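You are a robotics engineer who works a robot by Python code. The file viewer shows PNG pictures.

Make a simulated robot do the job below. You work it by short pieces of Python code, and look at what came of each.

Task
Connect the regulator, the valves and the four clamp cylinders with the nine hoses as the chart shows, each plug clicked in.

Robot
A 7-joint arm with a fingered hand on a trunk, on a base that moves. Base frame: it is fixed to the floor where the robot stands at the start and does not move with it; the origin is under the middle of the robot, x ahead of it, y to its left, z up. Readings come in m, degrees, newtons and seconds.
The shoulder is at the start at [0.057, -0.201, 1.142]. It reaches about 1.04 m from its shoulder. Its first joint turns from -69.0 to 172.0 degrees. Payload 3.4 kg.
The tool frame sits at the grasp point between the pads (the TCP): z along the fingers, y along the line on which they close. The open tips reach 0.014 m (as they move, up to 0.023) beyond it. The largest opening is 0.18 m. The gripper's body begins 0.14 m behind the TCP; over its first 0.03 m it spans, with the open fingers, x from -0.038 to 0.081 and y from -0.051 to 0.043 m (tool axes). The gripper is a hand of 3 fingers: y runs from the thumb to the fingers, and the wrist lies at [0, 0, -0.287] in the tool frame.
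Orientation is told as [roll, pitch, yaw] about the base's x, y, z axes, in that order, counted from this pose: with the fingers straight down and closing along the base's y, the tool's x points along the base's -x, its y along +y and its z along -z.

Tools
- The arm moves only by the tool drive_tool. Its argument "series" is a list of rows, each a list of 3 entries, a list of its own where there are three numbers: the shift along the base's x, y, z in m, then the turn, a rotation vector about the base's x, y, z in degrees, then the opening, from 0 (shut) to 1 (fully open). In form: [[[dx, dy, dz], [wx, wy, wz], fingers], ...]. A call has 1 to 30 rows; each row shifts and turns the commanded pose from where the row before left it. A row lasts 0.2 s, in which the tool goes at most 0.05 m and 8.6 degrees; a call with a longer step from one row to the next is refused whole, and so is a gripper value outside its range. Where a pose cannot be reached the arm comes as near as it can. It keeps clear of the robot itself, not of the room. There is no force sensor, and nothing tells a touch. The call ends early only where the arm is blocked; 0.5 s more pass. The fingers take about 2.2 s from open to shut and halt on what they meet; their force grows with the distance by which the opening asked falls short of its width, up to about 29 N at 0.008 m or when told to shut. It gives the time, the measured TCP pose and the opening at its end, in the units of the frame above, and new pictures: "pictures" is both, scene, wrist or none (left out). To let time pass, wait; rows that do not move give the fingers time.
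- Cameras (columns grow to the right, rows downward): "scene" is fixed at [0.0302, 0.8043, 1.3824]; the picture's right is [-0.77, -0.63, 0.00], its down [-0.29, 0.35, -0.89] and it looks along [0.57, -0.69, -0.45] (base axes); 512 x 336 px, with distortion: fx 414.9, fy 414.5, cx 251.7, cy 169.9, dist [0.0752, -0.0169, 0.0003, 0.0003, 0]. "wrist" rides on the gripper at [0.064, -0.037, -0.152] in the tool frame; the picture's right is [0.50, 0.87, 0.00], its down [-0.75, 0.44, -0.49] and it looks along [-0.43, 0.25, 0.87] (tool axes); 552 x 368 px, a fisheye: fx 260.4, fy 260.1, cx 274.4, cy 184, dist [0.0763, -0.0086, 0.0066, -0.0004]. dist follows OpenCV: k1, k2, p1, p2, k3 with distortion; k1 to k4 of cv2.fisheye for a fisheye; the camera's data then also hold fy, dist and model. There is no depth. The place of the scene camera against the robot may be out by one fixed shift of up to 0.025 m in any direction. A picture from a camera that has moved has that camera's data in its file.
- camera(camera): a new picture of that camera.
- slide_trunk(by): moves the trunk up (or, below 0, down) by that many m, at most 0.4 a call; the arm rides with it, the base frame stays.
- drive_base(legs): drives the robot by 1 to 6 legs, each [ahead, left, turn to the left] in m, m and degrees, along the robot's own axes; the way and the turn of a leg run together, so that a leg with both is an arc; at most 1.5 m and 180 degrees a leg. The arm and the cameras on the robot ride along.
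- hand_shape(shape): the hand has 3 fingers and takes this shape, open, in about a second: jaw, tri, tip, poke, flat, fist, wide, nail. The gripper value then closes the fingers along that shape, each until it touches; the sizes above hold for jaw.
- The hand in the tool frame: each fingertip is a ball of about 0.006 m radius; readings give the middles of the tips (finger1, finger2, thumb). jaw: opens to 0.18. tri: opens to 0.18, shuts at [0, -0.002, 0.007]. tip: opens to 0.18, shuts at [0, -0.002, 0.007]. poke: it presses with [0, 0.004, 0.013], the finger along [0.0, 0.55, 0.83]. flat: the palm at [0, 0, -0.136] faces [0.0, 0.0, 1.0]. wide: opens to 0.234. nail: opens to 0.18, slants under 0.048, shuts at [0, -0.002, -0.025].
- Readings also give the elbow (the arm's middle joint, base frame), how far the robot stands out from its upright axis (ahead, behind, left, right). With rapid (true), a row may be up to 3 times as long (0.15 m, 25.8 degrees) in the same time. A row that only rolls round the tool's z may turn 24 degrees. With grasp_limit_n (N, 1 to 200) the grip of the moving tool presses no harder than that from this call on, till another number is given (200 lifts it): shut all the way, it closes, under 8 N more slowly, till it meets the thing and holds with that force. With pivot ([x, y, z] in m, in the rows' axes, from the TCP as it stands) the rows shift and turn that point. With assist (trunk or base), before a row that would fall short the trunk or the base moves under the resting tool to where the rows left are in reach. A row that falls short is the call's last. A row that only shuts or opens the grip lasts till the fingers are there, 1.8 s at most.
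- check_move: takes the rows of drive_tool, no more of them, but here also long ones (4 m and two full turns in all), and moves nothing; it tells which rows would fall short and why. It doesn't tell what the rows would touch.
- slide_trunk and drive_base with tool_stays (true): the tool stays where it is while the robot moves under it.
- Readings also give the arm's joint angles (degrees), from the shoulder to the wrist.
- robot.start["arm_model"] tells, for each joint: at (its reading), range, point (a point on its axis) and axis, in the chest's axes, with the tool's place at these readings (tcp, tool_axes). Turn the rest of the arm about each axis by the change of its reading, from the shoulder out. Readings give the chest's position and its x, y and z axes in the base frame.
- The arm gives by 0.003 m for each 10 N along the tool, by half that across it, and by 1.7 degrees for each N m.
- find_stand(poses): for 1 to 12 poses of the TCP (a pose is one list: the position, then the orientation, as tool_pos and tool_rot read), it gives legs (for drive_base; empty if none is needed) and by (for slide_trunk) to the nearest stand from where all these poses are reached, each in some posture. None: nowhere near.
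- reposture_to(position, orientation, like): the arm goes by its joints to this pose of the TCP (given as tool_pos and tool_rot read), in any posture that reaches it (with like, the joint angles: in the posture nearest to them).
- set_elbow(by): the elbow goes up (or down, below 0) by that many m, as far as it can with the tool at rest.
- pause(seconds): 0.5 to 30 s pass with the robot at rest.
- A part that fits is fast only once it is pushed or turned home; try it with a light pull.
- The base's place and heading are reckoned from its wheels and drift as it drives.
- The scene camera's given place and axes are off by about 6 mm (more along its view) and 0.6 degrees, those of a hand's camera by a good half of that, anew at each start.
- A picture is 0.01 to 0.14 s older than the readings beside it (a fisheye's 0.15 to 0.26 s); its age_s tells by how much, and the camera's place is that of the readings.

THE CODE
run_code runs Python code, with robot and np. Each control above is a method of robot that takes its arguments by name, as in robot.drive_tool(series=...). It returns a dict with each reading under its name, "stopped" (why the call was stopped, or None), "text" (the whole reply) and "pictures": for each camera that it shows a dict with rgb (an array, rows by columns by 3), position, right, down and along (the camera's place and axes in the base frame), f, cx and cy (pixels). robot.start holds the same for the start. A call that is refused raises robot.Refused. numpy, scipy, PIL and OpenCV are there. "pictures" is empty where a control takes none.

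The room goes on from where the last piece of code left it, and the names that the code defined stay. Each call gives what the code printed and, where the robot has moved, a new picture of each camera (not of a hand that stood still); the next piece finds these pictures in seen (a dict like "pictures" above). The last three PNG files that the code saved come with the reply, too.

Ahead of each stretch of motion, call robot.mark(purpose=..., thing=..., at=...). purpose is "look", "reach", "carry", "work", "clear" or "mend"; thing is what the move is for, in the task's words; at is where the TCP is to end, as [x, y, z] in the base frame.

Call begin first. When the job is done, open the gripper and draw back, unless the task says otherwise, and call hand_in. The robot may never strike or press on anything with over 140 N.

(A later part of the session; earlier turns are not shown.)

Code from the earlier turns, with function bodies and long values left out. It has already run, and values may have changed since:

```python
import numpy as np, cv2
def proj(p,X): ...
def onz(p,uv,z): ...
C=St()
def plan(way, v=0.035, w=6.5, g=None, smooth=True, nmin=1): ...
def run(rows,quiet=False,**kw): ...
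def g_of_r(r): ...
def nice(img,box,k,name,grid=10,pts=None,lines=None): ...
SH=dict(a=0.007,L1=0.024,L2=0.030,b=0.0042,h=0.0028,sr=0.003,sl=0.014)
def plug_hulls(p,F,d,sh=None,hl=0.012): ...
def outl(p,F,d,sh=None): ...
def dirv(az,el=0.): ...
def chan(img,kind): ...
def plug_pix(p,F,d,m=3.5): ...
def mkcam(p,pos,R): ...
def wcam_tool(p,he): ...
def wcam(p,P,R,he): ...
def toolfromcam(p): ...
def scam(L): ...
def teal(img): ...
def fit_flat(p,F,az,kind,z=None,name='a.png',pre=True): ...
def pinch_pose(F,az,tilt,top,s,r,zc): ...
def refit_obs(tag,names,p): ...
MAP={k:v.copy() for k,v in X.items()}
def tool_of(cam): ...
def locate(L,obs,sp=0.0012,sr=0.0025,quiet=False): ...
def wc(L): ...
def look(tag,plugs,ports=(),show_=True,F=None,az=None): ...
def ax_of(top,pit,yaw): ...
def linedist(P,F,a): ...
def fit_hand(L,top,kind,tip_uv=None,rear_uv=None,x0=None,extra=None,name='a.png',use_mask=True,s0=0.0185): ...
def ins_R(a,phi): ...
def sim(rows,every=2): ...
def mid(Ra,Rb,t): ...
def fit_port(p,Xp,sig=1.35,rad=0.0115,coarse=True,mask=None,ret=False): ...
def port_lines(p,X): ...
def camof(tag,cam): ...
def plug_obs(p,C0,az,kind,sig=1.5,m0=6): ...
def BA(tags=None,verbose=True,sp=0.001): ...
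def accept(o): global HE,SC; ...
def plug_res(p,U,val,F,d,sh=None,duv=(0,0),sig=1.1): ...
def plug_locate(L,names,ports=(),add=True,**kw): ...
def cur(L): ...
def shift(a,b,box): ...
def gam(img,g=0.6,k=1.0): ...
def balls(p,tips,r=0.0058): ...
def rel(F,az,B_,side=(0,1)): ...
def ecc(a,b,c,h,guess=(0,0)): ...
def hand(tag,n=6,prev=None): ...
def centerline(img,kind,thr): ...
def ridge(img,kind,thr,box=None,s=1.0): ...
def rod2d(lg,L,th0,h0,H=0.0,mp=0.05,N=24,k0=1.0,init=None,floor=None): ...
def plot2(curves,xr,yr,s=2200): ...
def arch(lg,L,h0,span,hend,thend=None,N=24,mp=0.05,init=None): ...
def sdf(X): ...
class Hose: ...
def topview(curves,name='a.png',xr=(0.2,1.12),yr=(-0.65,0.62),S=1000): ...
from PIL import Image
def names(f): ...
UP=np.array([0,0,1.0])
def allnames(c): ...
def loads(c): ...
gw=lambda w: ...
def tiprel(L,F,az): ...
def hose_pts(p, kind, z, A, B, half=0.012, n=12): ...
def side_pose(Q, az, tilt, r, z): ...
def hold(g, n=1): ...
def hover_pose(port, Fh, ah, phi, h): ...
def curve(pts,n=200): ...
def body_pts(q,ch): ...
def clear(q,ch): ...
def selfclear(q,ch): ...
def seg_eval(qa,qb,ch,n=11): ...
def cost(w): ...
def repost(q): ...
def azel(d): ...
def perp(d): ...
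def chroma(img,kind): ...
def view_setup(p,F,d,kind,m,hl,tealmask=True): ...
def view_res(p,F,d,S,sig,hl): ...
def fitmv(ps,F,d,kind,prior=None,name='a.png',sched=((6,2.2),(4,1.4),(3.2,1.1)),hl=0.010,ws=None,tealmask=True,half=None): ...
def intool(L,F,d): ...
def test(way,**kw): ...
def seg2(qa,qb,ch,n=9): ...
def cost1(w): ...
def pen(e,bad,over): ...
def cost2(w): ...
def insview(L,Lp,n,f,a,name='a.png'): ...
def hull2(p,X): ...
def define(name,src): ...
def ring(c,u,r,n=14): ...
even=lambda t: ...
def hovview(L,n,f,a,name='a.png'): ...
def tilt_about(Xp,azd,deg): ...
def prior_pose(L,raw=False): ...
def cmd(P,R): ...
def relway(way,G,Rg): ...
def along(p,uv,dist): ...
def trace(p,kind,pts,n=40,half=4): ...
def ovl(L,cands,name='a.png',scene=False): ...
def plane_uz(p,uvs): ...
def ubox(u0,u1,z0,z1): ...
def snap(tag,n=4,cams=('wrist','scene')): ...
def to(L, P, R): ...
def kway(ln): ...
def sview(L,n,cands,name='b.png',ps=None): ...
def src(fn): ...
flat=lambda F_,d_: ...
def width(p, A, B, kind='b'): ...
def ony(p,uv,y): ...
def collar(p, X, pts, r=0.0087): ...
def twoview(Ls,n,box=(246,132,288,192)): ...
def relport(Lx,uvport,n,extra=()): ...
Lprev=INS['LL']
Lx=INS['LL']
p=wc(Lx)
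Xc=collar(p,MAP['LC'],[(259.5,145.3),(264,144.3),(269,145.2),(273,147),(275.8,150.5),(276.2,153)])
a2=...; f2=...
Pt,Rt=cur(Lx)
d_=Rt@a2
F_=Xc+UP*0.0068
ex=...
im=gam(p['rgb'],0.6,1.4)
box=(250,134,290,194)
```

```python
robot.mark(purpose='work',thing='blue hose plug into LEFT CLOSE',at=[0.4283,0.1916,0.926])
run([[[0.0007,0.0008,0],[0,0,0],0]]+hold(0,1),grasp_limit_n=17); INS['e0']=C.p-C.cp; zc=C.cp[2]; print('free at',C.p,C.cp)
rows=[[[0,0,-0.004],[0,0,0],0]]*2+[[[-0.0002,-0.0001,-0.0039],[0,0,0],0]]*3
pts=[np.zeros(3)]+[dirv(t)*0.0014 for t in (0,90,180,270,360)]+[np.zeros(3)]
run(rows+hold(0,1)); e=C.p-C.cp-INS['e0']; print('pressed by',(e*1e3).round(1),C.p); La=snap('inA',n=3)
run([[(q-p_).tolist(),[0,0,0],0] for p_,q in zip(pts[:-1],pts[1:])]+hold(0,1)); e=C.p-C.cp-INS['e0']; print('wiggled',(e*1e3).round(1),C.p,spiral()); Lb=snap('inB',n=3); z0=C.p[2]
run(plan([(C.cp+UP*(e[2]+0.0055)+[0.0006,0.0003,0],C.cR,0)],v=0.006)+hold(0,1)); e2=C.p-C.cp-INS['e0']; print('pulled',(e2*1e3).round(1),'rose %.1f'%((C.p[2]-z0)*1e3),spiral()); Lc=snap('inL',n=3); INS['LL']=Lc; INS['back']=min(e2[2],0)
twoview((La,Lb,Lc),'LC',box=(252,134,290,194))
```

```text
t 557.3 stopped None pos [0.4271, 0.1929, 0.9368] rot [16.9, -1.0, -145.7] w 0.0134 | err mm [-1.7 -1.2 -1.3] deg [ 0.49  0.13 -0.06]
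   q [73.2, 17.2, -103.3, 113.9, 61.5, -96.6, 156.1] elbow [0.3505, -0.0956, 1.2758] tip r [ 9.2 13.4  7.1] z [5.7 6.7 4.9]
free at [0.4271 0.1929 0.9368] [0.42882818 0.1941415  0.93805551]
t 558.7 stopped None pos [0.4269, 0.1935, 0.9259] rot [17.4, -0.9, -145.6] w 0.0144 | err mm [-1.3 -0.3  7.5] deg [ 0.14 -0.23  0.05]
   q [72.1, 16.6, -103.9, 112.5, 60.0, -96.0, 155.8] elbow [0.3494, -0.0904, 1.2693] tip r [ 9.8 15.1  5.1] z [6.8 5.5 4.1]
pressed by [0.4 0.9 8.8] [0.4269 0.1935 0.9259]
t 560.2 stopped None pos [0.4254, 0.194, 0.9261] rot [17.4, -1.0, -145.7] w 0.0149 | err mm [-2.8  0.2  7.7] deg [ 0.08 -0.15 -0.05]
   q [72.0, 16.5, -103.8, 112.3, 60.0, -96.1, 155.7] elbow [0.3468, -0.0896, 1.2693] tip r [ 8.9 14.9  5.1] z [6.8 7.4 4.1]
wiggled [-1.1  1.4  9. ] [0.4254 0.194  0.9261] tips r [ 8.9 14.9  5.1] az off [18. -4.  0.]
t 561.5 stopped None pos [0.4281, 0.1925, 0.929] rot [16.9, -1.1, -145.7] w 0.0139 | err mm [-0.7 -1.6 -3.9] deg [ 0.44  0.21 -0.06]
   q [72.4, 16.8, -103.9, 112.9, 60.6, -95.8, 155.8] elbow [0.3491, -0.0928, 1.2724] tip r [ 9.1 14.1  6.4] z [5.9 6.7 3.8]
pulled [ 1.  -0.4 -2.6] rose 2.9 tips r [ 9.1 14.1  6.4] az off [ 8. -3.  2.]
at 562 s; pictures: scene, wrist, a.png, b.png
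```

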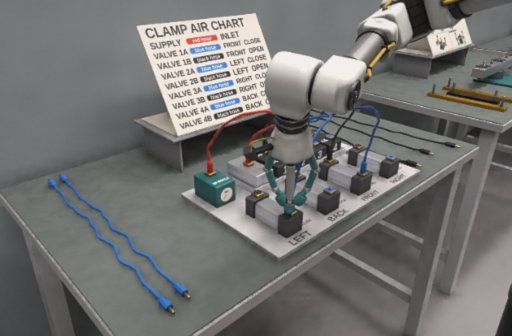

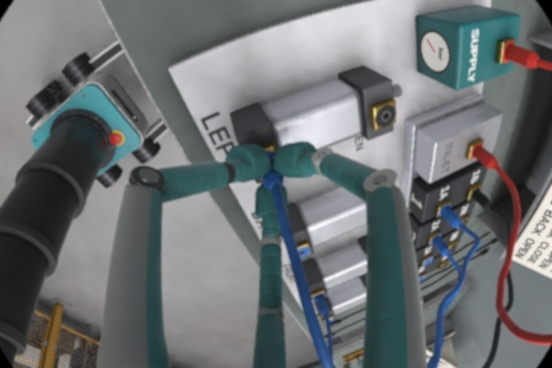

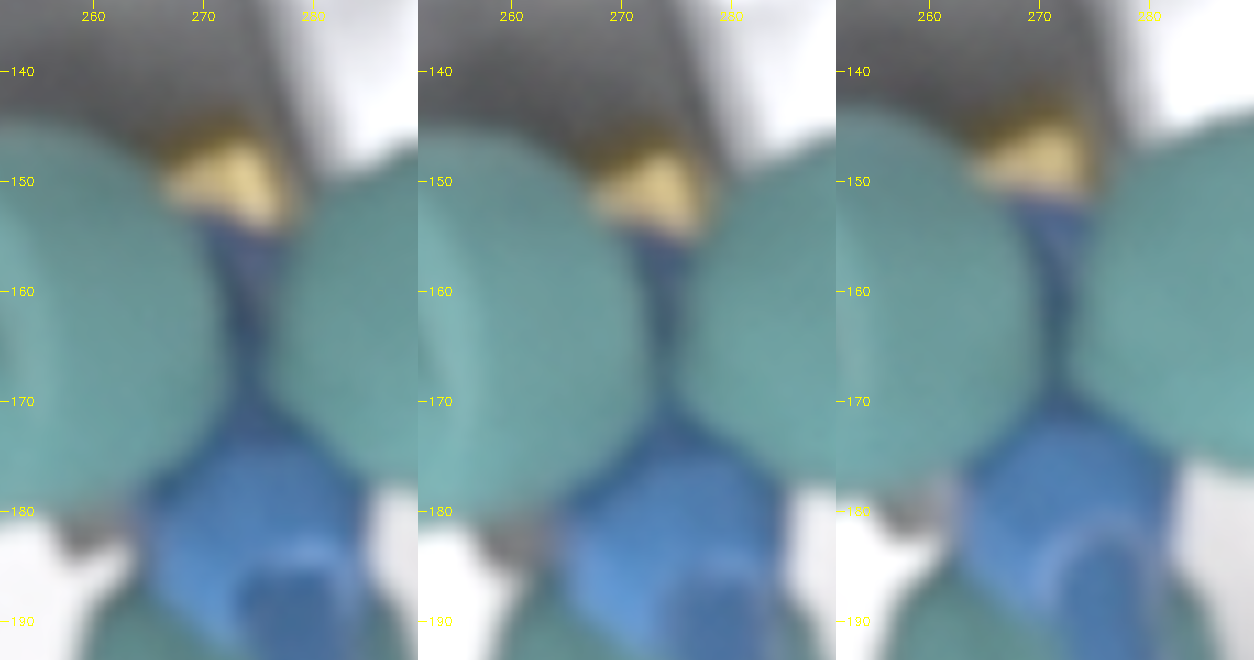

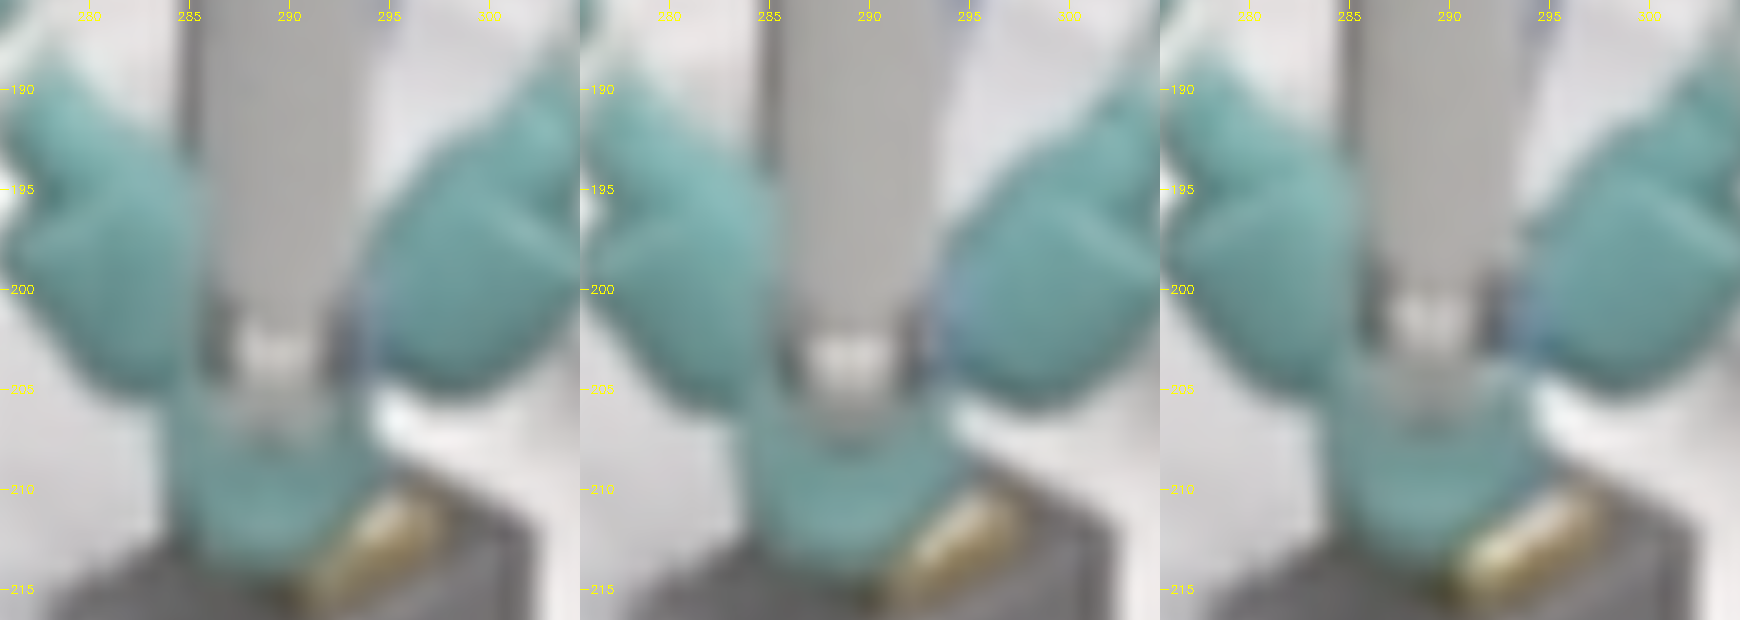

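```python
z0=C.p[2]; run([[[0,0,0.0011],[0,0,0],0]]*2+hold(0,1)); e2=C.p-C.cp-INS['e0']; print('pulled',(e2*1e3).round(1),'rose %.1f of 2.2'%((C.p[2]-z0)*1e3),spiral()); Ld=snap('inL',n=3); INS['LL']=Ld; INS['back']=min(e2[2],0)
twoview((Lb,Lc,Ld),'LC',box=(252,134,290,194))
```

```text
t 562.3 stopped None pos [0.428, 0.1931, 0.9311] rot [16.8, -1.1, -145.7] w 0.0142 | err mm [-0.8 -1.  -4. ] deg [ 0.52  0.27 -0.06]
   q [72.5, 16.9, -103.7, 113.2, 60.8, -96.1, 155.9] elbow [0.3506, -0.0959, 1.2754] tip r [ 9.1 13.8  6.4] z [5.9 7.5 3.8]
pulled [ 0.9  0.2 -2.7] rose 2.1 of 2.2 tips r [ 9.1 13.8  6.4] az off [ 8. -1.  2.]
at 562 s; pictures: scene, wrist, a.png, b.png
```

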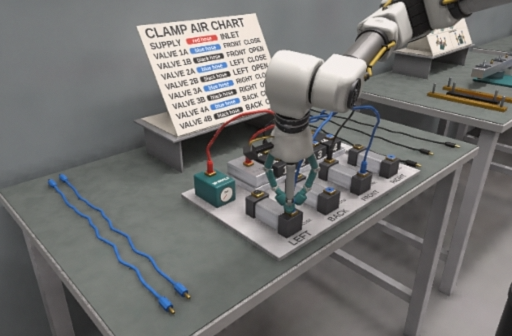

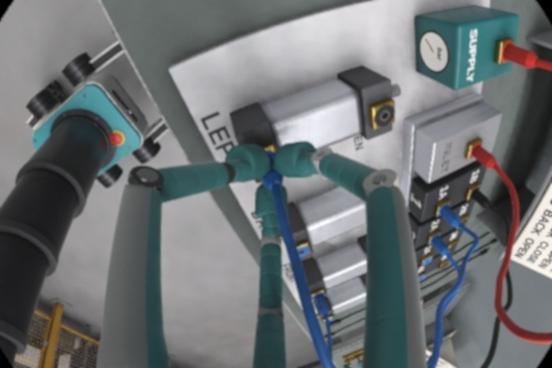

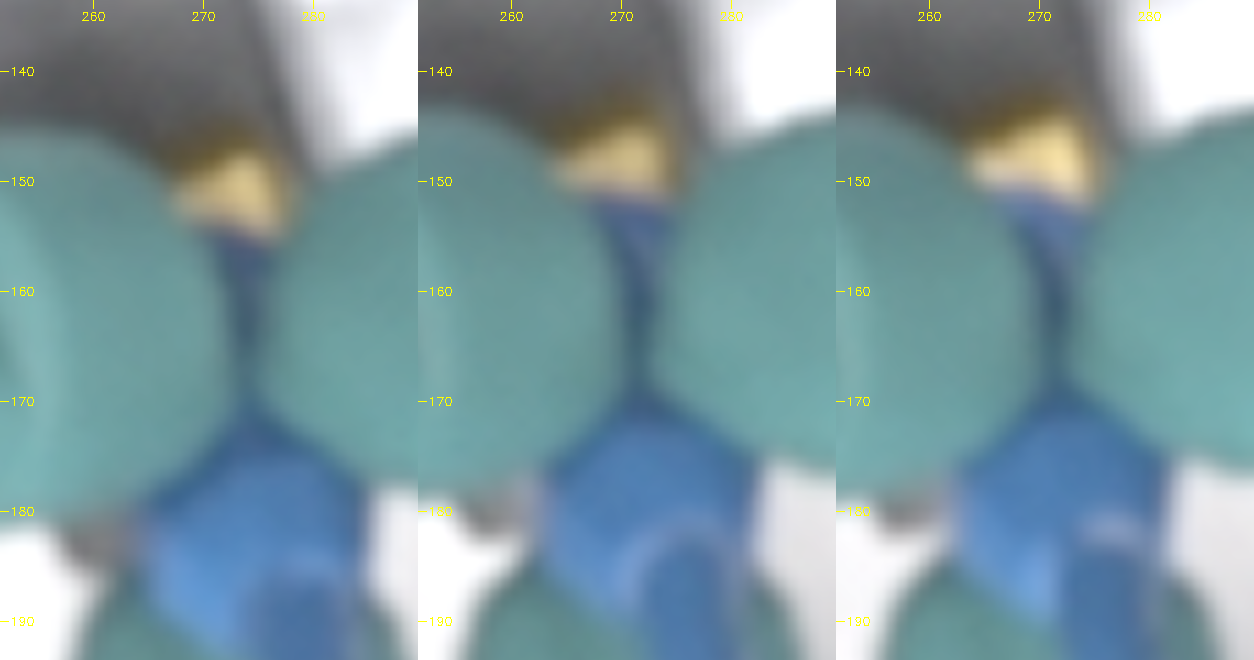

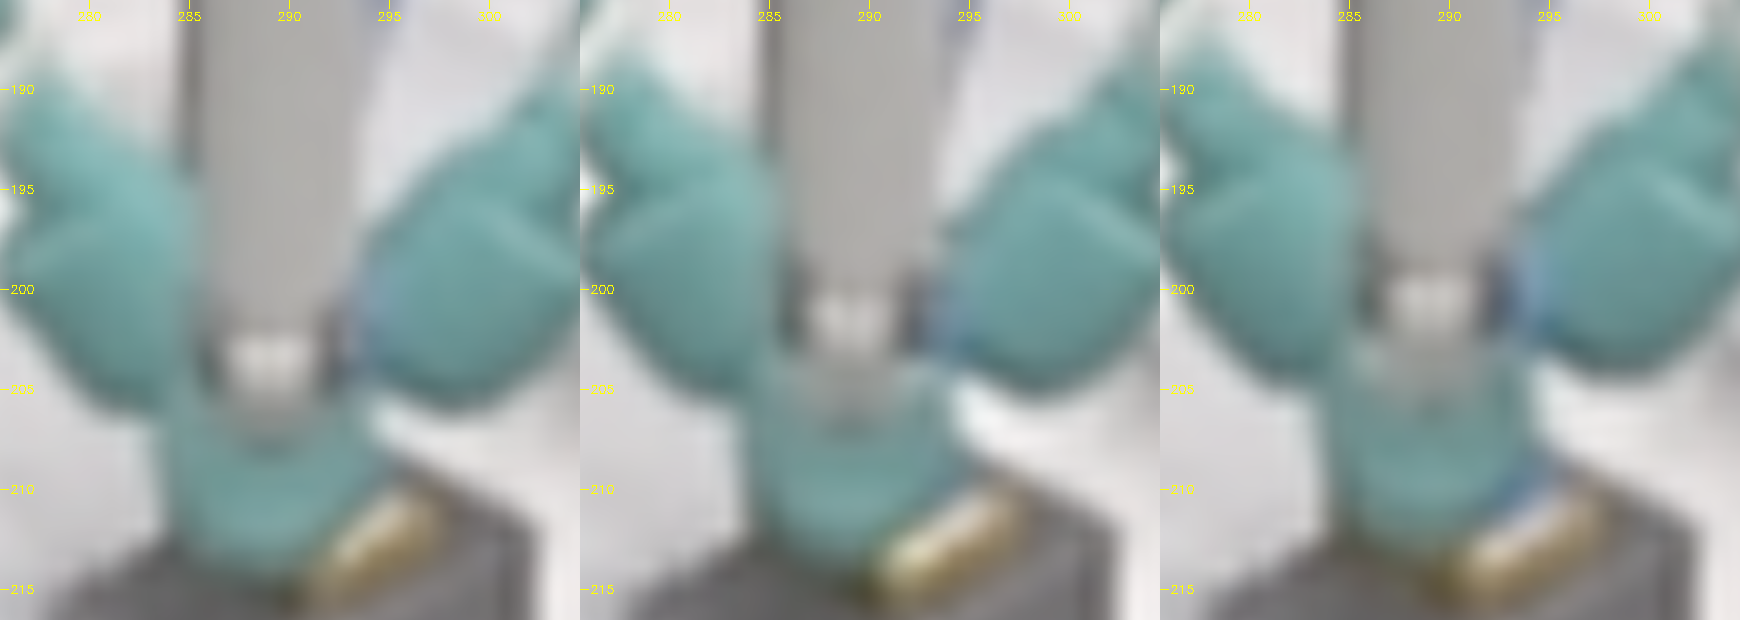

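```python
robot.mark(purpose='mend',thing='blue hose plug in LEFT CLOSE',at=[0.428,0.193,0.930])
e2=C.p-C.cp-INS['e0']
run(plan([(C.cp-UP*(0.0027+0.0045+0.009),C.cR,0)],v=0.006)+hold(0,1)); e=C.p-C.cp-INS['e0']; print('pressed',(e*1e3).round(1),C.p,spiral())
g=g_of_r(0.0205)
run([[[0,0,float(e[2])+0.0005],[0,0,0],0]]+hold(g,3),grasp_limit_n=14)
Lo=snap('openLC',n=6); aloc(Lo,skip=('LC',)); print(spiral())
def openview(Lo,n,k=12):
    X=MAP[n]; p=wc(Lo); im=gam(p['rgb'],0.6,1.4); c=proj(p,X)[0].astype(int); box=(c[0]-22,c[1]-24,c[0]+24,c[1]+38)
    ex=[(lambda U:(np.vstack([U,U[:1]]),(255,255,0)))(proj(p,ring(X+UP*l,UP,r,24))) for l,r in ((0,0.009),(0,SH['a']),(SH['L1'],SH['a']),(SH['L2'],SH['b']))]
    Image.fromarray(np.hstack([nice(im,box,k,None,10),nice(im,box,k,None,10,lines=ex)])).save('a.png')
    ps=scam(Lo); c=proj(ps,X)[0].astype(int); box=(c[0]-20,c[1]-26,c[0]+20,c[1]+10); im=gam(ps['rgb'],0.6,1.3)
    Image.fromarray(np.hstack([nice(im,box,20,None,5),nice(im,box,20,None,5,lines=outl(ps,X,-UP))])).save('b.png')
openview(Lo,'LC')
```

```text
t 563.4 stopped None pos [0.4284, 0.1948, 0.9262] rot [17.2, -0.7, -145.6] w 0.0154 | err mm [-0.4  0.7  7.3] deg [ 0.41 -0.29  0.04]
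   q [71.8, 16.4, -104.0, 112.1, 59.7, -95.9, 155.7] elbow [0.3448, -0.0889, 1.2686] tip r [ 8.6 15.   3.8] z [5.7 6.2 3. ]
pressed [1.3 1.9 8.5] [0.4284 0.1948 0.9262] tips r [ 8.6 15.   3.8] az off [17. -5. -2.]
t 565.1 stopped None pos [0.4278, 0.1932, 0.925] rot [16.9, -1.0, -145.6] w 0.0281 | err mm [-1.  -0.9 -3. ] deg [0.49 0.13 0.04]
   q [71.8, 16.8, -103.8, 112.6, 60.0, -95.9, 155.6] elbow [0.3459, -0.0931, 1.2704] tip r [21.2 20.9 20.2] z [6.7 7.8 7.4]
located [0.4286 0.1996 0.9278] vs prior [-0.2  0.6  0.9] {'LO': 0.7, 'BC': 1.5}
tips r [21.2 20.9 20.2] az off [-1. -0. -1.]
at 565 s; pictures: scene, wrist, a.png, b.png
```

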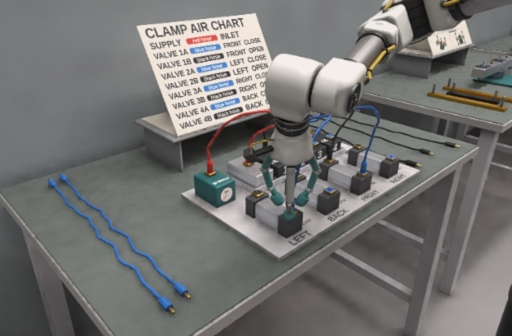

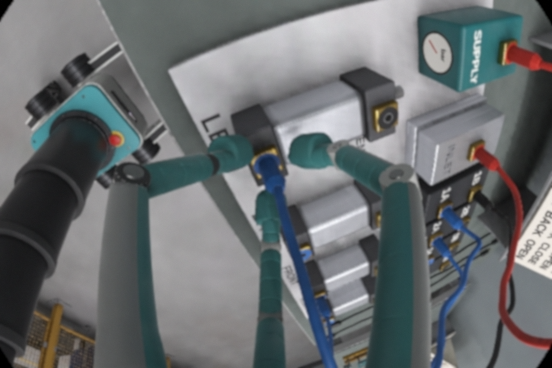

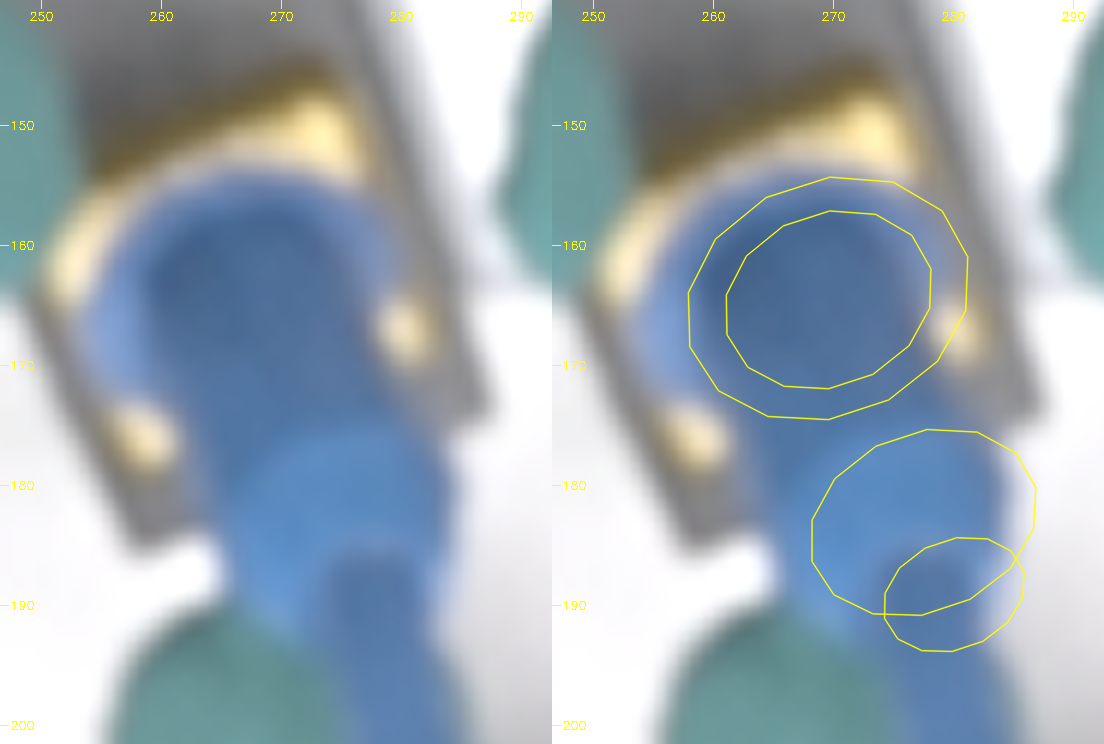

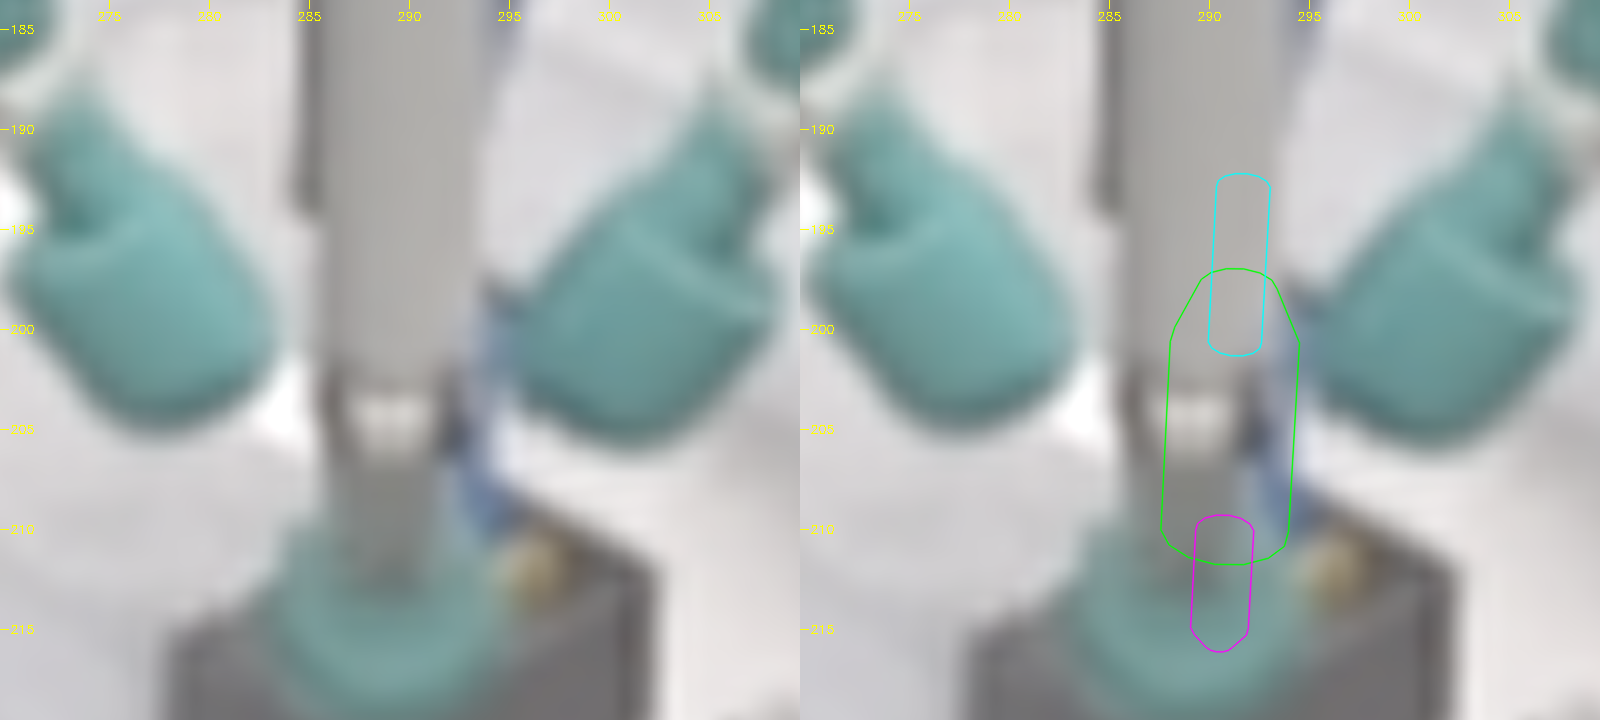

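```python
p,Xp=relport(Lo,(266.4,164.3),'LC',('LO',)); Pt,Rt=cur(Lo); print(Pt,Xp)
Pn=encl_pose(Xp,-UP,Rt,0.0168); print('shift',((Pn-Pt)*1e3).round(1))
run(plan([to(Lo,Pn,Rt)+(g_of_r(0.018),)],v=0.004)+hold(gw(0.011),3),grasp_limit_n=4); print(spiral())
run(hold(0,2),grasp_limit_n=17); print(spiral()); Lg=snap('regrip',n=3); INS['e0']=C.p-C.cp
robot.mark(purpose='work',thing='blue hose plug into LEFT CLOSE',at=(C.p-UP*0.002).round(3).tolist())
run([[[0,0,-0.0046],[0,0,0],0]]*3+hold(0,2)); e=C.p-C.cp-INS['e0']; print('pressed',(e*1e3).round(1),C.p,spiral()); La=snap('inA',n=3); z0=C.p[2]
run(plan([(C.cp+UP*(e[2]+0.0055),C.cR,0)],v=0.006)+hold(0,1)); e2=C.p-C.cp-INS['e0']; print('pulled',(e2*1e3).round(1),'rose %.1f'%((C.p[2]-z0)*1e3),spiral()); Lc=snap('inL',n=3); INS['LL']=Lc; INS['back']=min(e2[2],0)
twoview((Lg,La,Lc),'LC',box=(252,134,290,194))
```

```text
[0.43017184 0.19727977 0.92655867] [0.42931135 0.19209316 0.90852062]
shift [-1.8 -3.6  5. ]
t 567.0 stopped None pos [0.4257, 0.1887, 0.9296] rot [16.9, -1.1, -145.6] w 0.0141 | err mm [-1.3 -1.9 -3.4] deg [0.43 0.21 0.04]
   q [72.0, 17.5, -103.6, 113.6, 60.2, -96.3, 155.8] elbow [0.3482, -0.0963, 1.2724] tip r [12.  11.3 11.4] z [7.3 7.  6.6]
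tips r [12.  11.3 11.4] az off [ 2. -0.  0.]
t 567.8 stopped None pos [0.4258, 0.189, 0.9291] rot [16.9, -1.0, -145.7] w 0.0136 | err mm [-1.2 -1.6 -3.9] deg [ 0.49  0.13 -0.06]
   q [72.0, 17.5, -103.6, 113.6, 60.1, -96.2, 155.8] elbow [0.3452, -0.099, 1.2724] tip r [10.3 10.8 10.7] z [5.5 6.7 6.6]
tips r [10.3 10.8 10.7] az off [-5.  4.  3.]
t 569.0 stopped None pos [0.4249, 0.1914, 0.926] rot [17.2, -0.8, -145.6] w 0.0154 | err mm [-2.1  0.8  6.8] deg [ 0.36 -0.2   0.04]
   q [72.2, 17.1, -104.5, 113.1, 59.8, -95.5, 156.1] elbow [0.3476, -0.0956, 1.2717] tip r [11.  12.3  8.1] z [5.9 6.3 4. ]
pressed [-0.9  2.4 10.7] [0.4249 0.1914 0.926 ] tips r [11.  12.3  8.1] az off [ 9. -5.  0.]
t 570.3 stopped None pos [0.4267, 0.189, 0.9292] rot [16.9, -1.1, -145.6] w 0.0149 | err mm [-0.3 -1.6 -6.2] deg [0.43 0.21 0.04]
   q [72.5, 17.6, -103.8, 113.9, 60.6, -96.0, 156.0] elbow [0.347, -0.0986, 1.2738] tip r [10.8 11.3  9.2] z [6.2 5.6 4.8]
pulled [ 0.9  0.  -2.3] rose 3.2 tips r [10.8 11.3  9.2] az off [-1.  3.  1.]
at 570 s; pictures: scene, wrist, a.png, b.png
```

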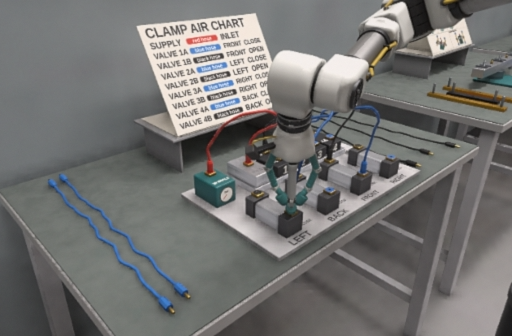

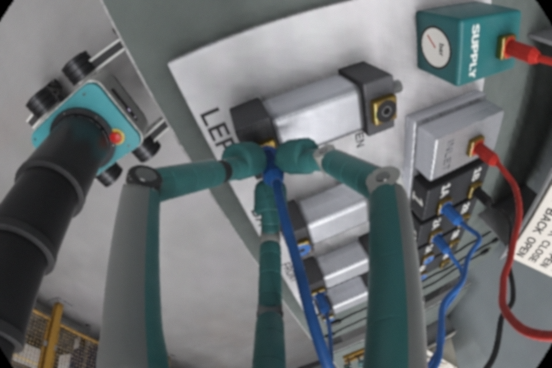

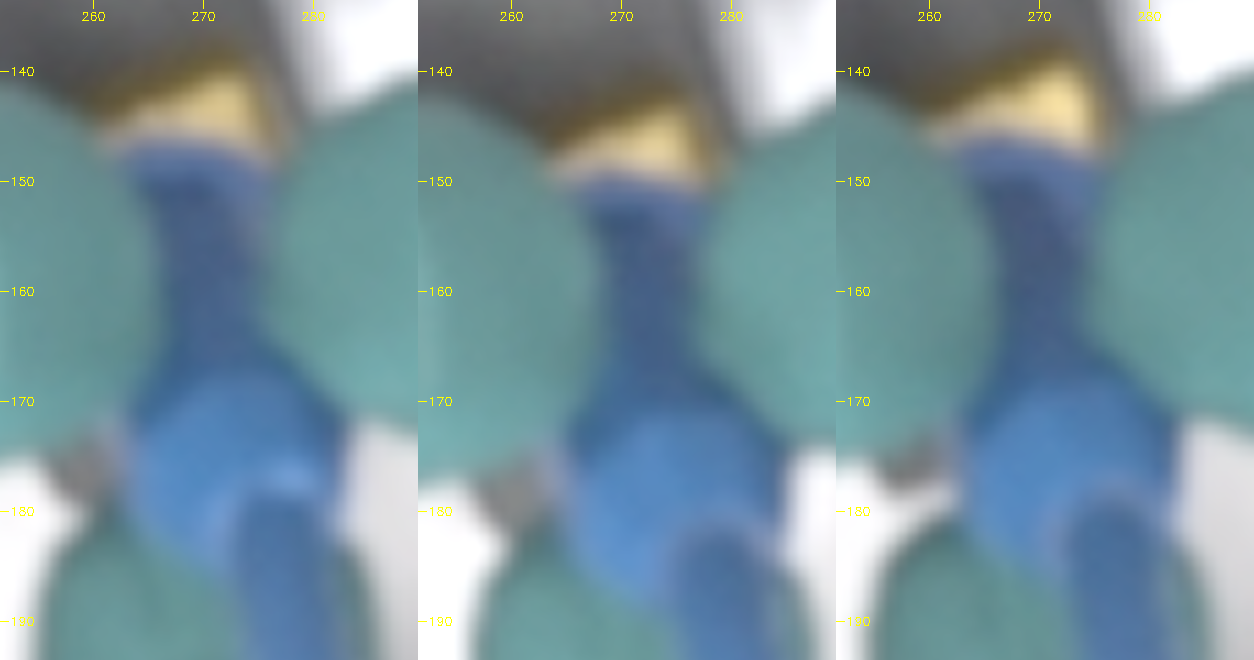

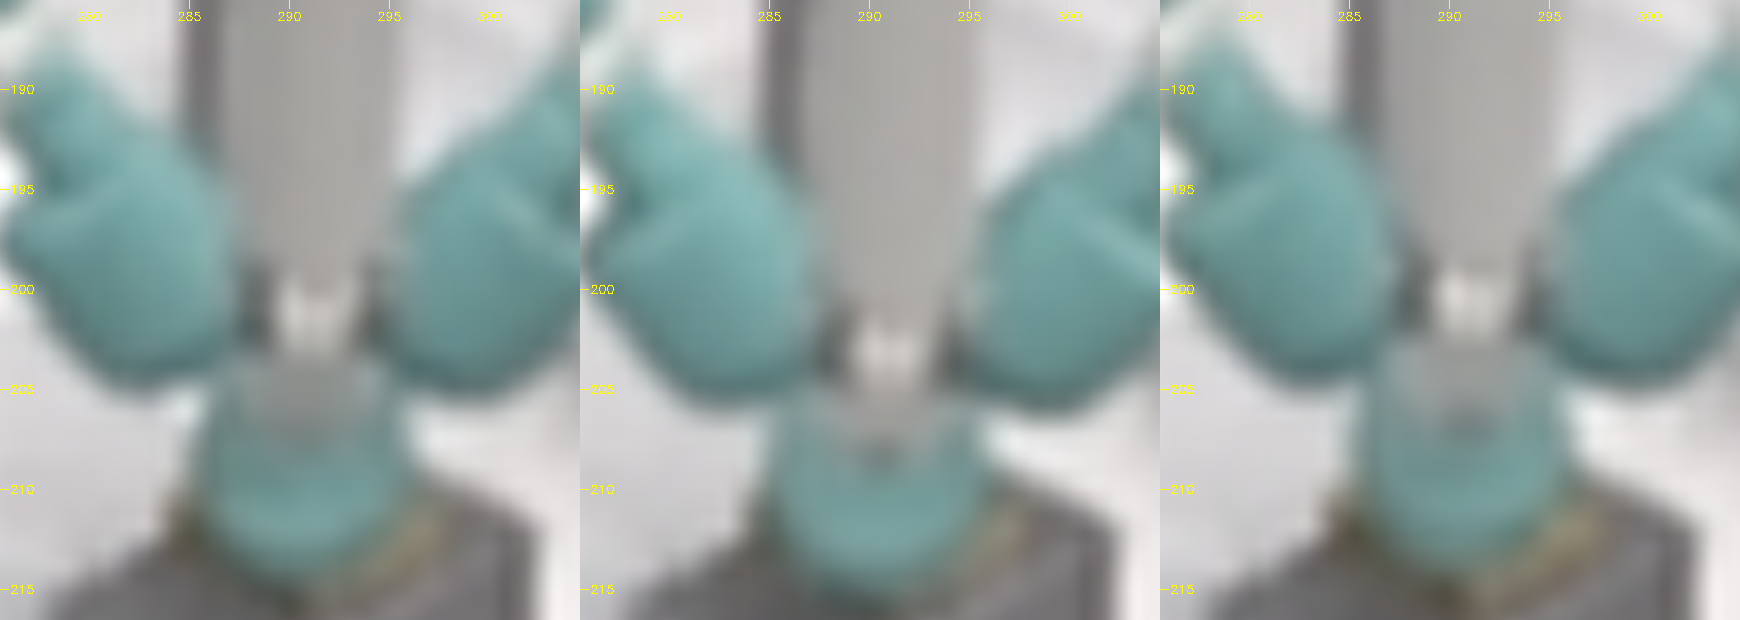

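```python
z0=C.p[2]; run([[[0,0,0.0015],[0,0,0],0]]*2+hold(0,1)); e2=C.p-C.cp-INS['e0']; print('pulled',(e2*1e3).round(1),'rose %.1f of 3'%((C.p[2]-z0)*1e3),spiral()); Ld=snap('inL',n=3); INS['LL']=Ld; INS['back']=min(e2[2],0)
twoview((Lg,Lc,Ld),'LC',box=(252,134,290,194))
```

```text
t 571.1 stopped None pos [0.4246, 0.1894, 0.9365] rot [16.9, -0.8, -145.6] w 0.0148 | err mm [-2.4 -1.2 -1.9] deg [ 0.6  -0.03  0.04]
   q [72.8, 17.6, -103.4, 114.5, 60.9, -96.5, 156.2] elbow [0.3497, -0.097, 1.2742] tip r [10.8 11.3  8.8] z [6.2 7.1 5. ]
pulled [-1.2  0.4  2. ] rose 7.3 of 3 tips r [10.8 11.3  8.8] az off [-1. -3.  2.]
at 571 s; pictures: scene, wrist, a.png, b.png
```

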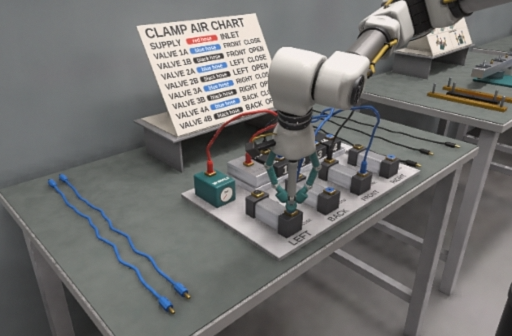

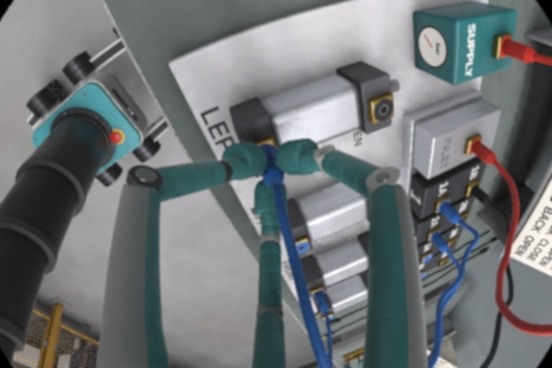

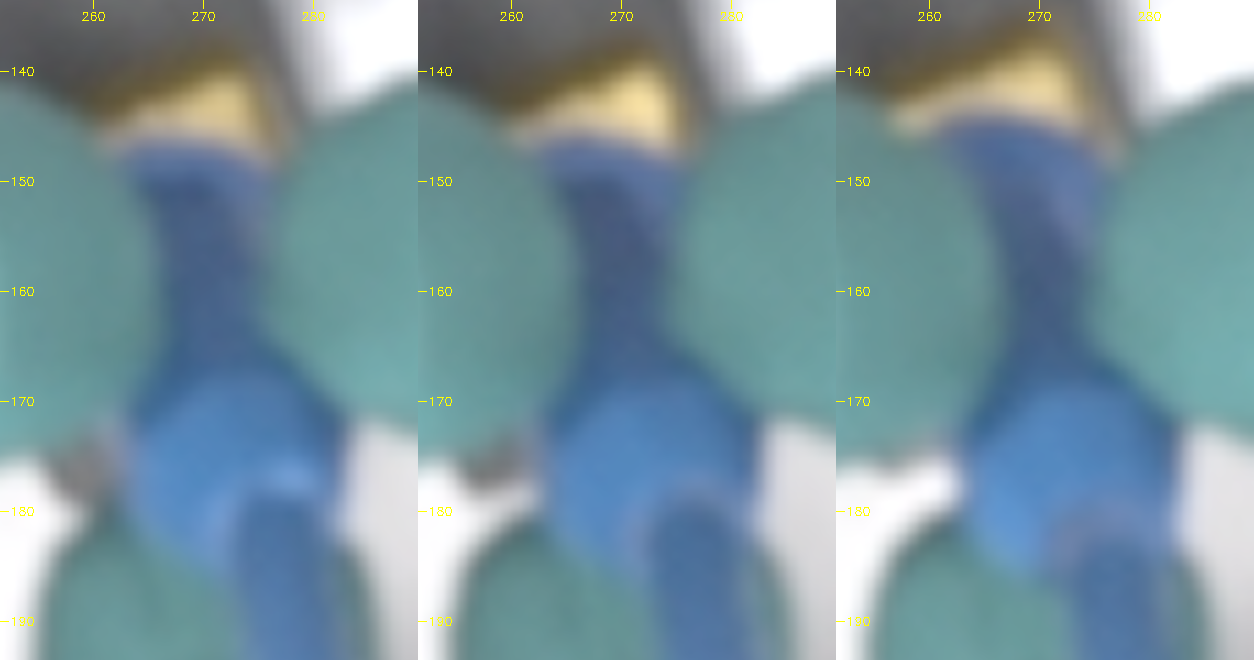

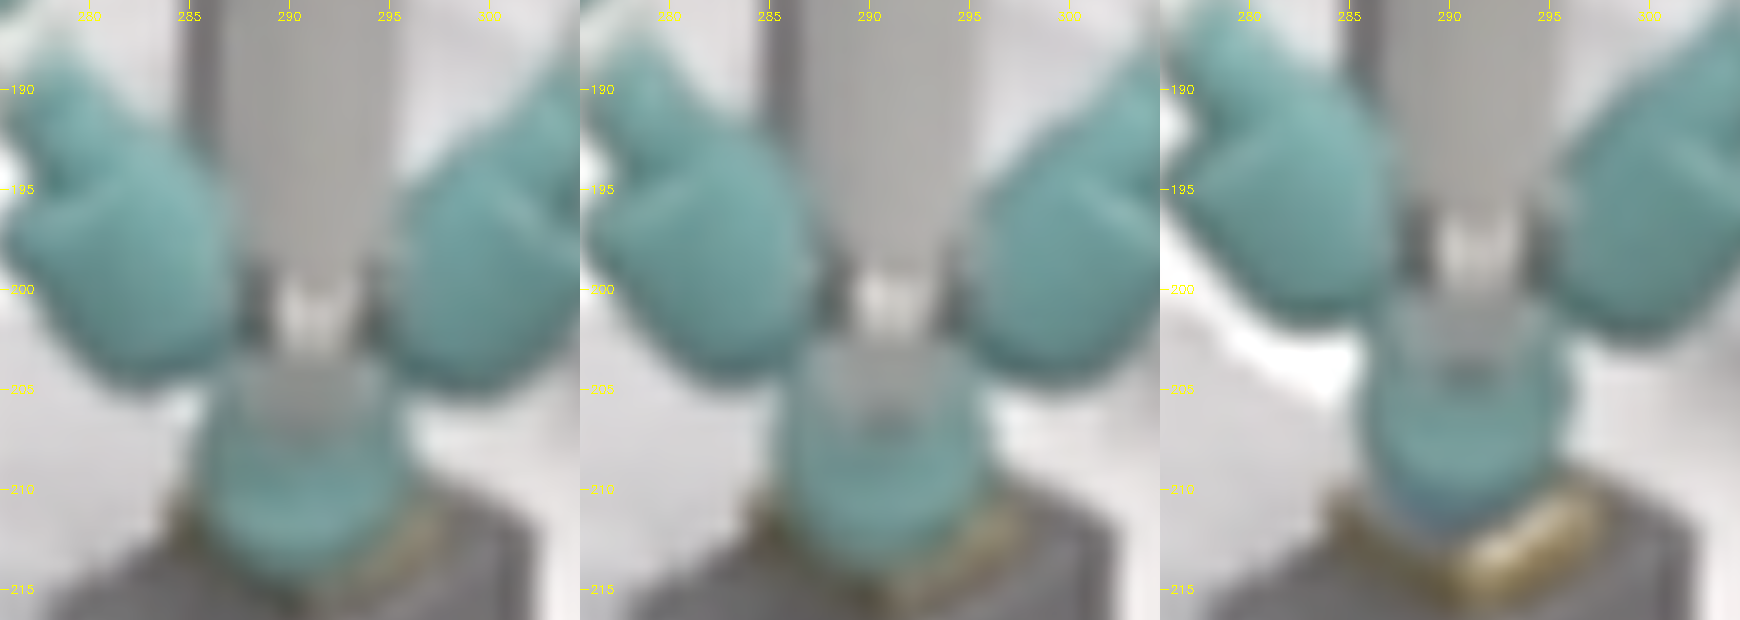

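```python
robot.mark(purpose='work',thing='blue hose plug into LEFT CLOSE',at=[0.4255,0.1895,0.927])
LOG=[]
def logstep(tag=''):
    Lx=snap('st',n=3,cams=('wrist',)); LOG.append((C.cp.copy(),C.p.copy(),C.tips.copy(),Lx)); print(tag,'cmd z %.1f  z %.1f  err'%(C.cp[2]*1e3,C.p[2]*1e3),((C.p-C.cp)*1e3).round(1),spiral())
run([[[0,0,0.0045],[0,0,0],0]]*3+hold(0,1),quiet=True,grasp_limit_n=15); logstep('clear'); Lu=snap('clr',n=4); twoview((Ld,Lu),'LC',box=(248,130,290,194))
```

```text
clear cmd z 951.9  z 950.8  err [-1.9 -0.6 -1.1] tips r [11.  11.3  8.8] az off [ 8. -3.  2.]
at 572 s; pictures: scene, wrist, a.png, b.png
```

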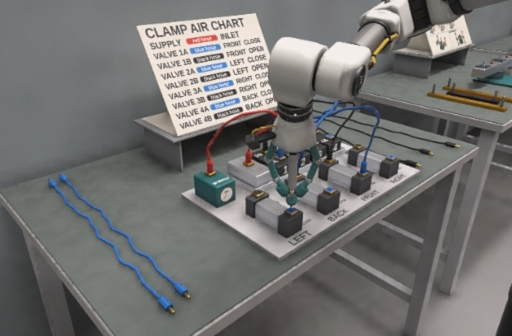

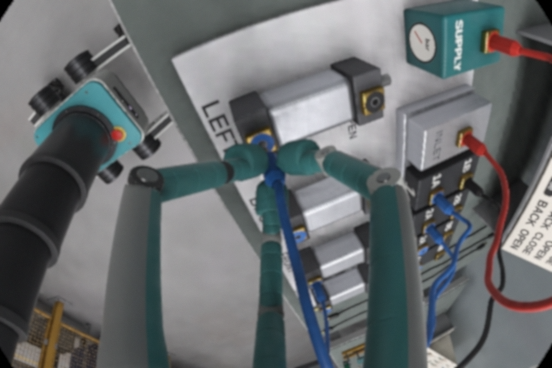

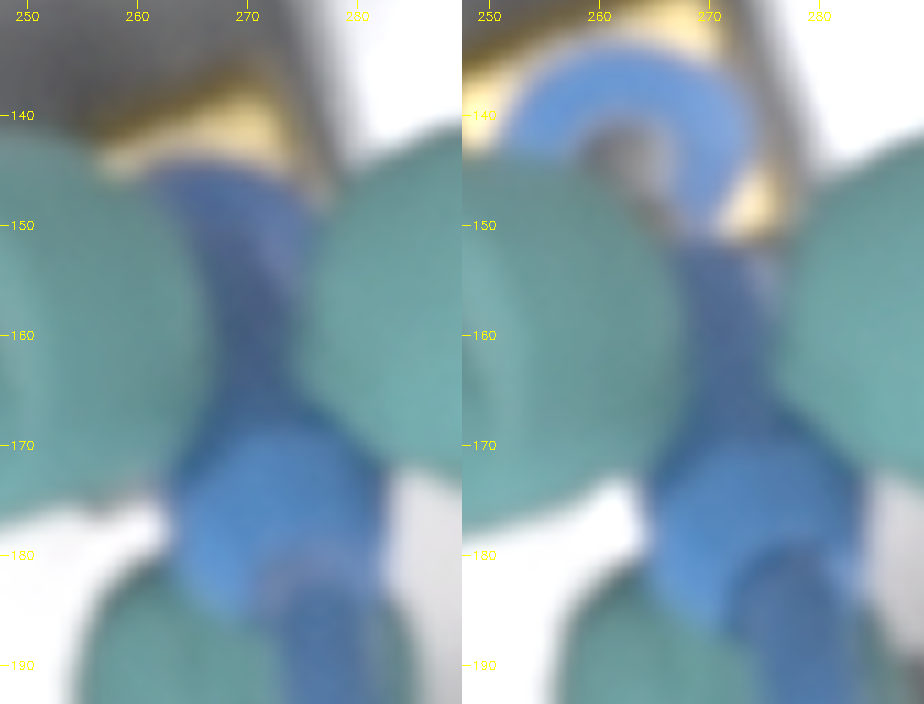

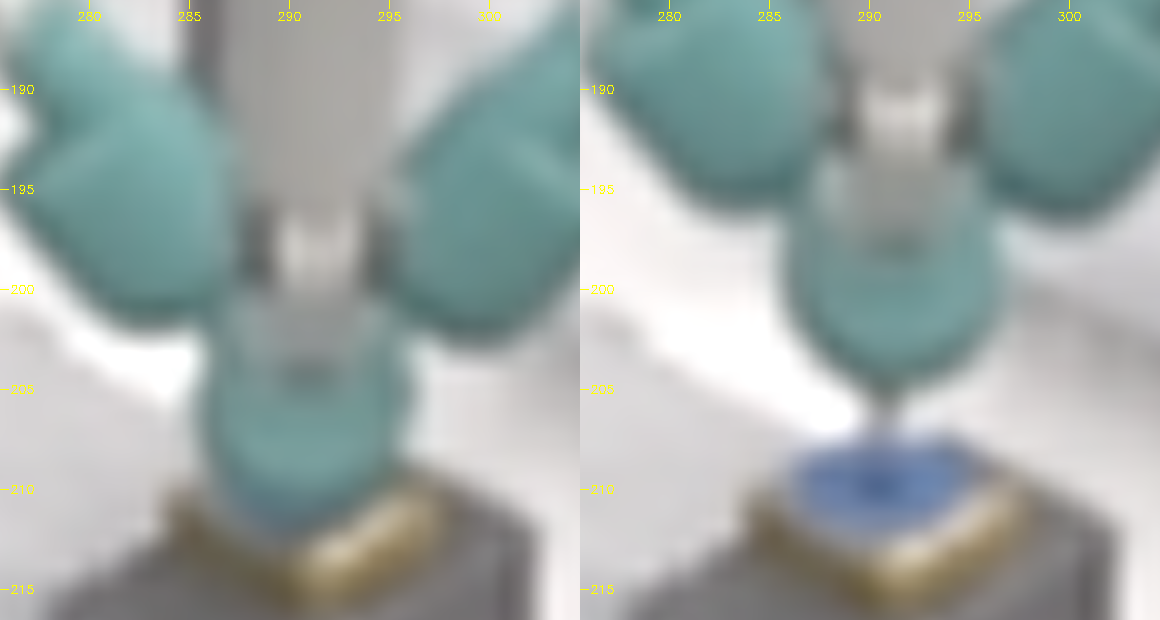

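```python
run([[[0.0001,0.0004,-0.005],[0,0,0],0],[[0,0,-0.0025],[0,0,0],0]]+[[[0,0,-0.0017],[0,0,0],0]]*3+hold(0,1),quiet=True); logstep('in')
if (C.p-C.cp)[2]<0.0012:
    for i in range(7):
        run([[[0,0,-0.0028],[0,0,0],0]],quiet=True); logstep(i)
Image.fromarray(np.hstack([nice(gam(l[3]['wrist']['rgb'],0.6,1.4),(258,138,286,192),7,None,10) for l in LOG])).save('a.png')
```

```text
in cmd z 939.4  z 938.7  err [-1.9 -0.1 -0.7] tips r [11.  12.4  8. ] az off [ 8. -5. -4.]
0 cmd z 936.6  z 935.8  err [-1.9  0.1 -0.8] tips r [11.  12.4  8. ] az off [ 8. -5. -4.]
1 cmd z 933.8  z 934.7  err [-2.9  0.9  0.9] tips r [12.  12.4  8. ] az off [ 8. -5. -4.]
2 cmd z 931.0  z 931.6  err [-1.6  0.3  0.6] tips r [12.  12.4  8. ] az off [ 8. -5. -4.]
3 cmd z 928.2  z 931.8  err [-2.2  0.9  3.6] tips r [12.  12.4  8. ] az off [ 8. -5. -4.]
4 cmd z 925.4  z 928.3  err [-3.2 -1.3  2.9] tips r [12.  12.4  8. ] az off [ 8. -5. -4.]
5 cmd z 922.6  z 926.0  err [-2.2 -0.4  3.4] tips r [12.  12.5  8. ] az off [ 8. -7. -4.]
6 cmd z 919.8  z 925.6  err [-2.3 -0.2  5.8] tips r [11.1 12.5  7.8] az off [12. -7.  0.]
Traceback (most recent call last):
  File "code344", line 5, in <module>
    Image.fromarray(np.hstack([nice(gam(l[3]['wrist']['rgb'],0.6,1.4),(258,138,286,192),7,None,10) for l in LOG])).save('a.png')
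                                        ~^^^
KeyError: 3
at 578 s; pictures: scene, wrist
```

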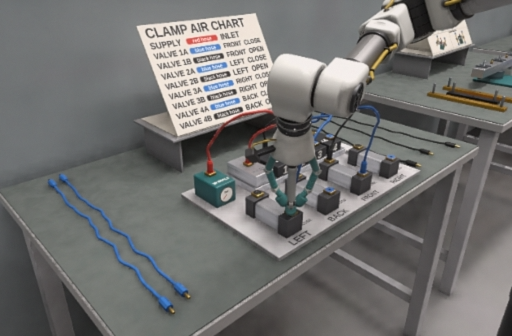

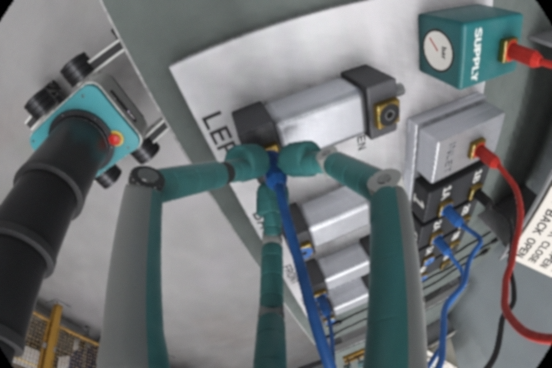

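```python
STEPS=[l for l in LOG if isinstance(l,tuple)]; LOG[:]=[l for l in LOG if not isinstance(l,tuple)]
def logstep(tag=''):
    Lx=snap('st',n=3,cams=('wrist',)); STEPS.append((C.cp.copy(),C.p.copy(),C.tips.copy(),Lx)); print(tag,'cmd z %.1f  z %.1f  err'%(C.cp[2]*1e3,C.p[2]*1e3),((C.p-C.cp)*1e3).round(1),spiral())
Image.fromarray(np.hstack([nice(gam(l[3]['wrist']['rgb'],0.6,1.4),(261,138,286,192),9,None,10) for l in STEPS[1:]])).save('a.png')
```

```text
at 578 s; pictures: a.png
```

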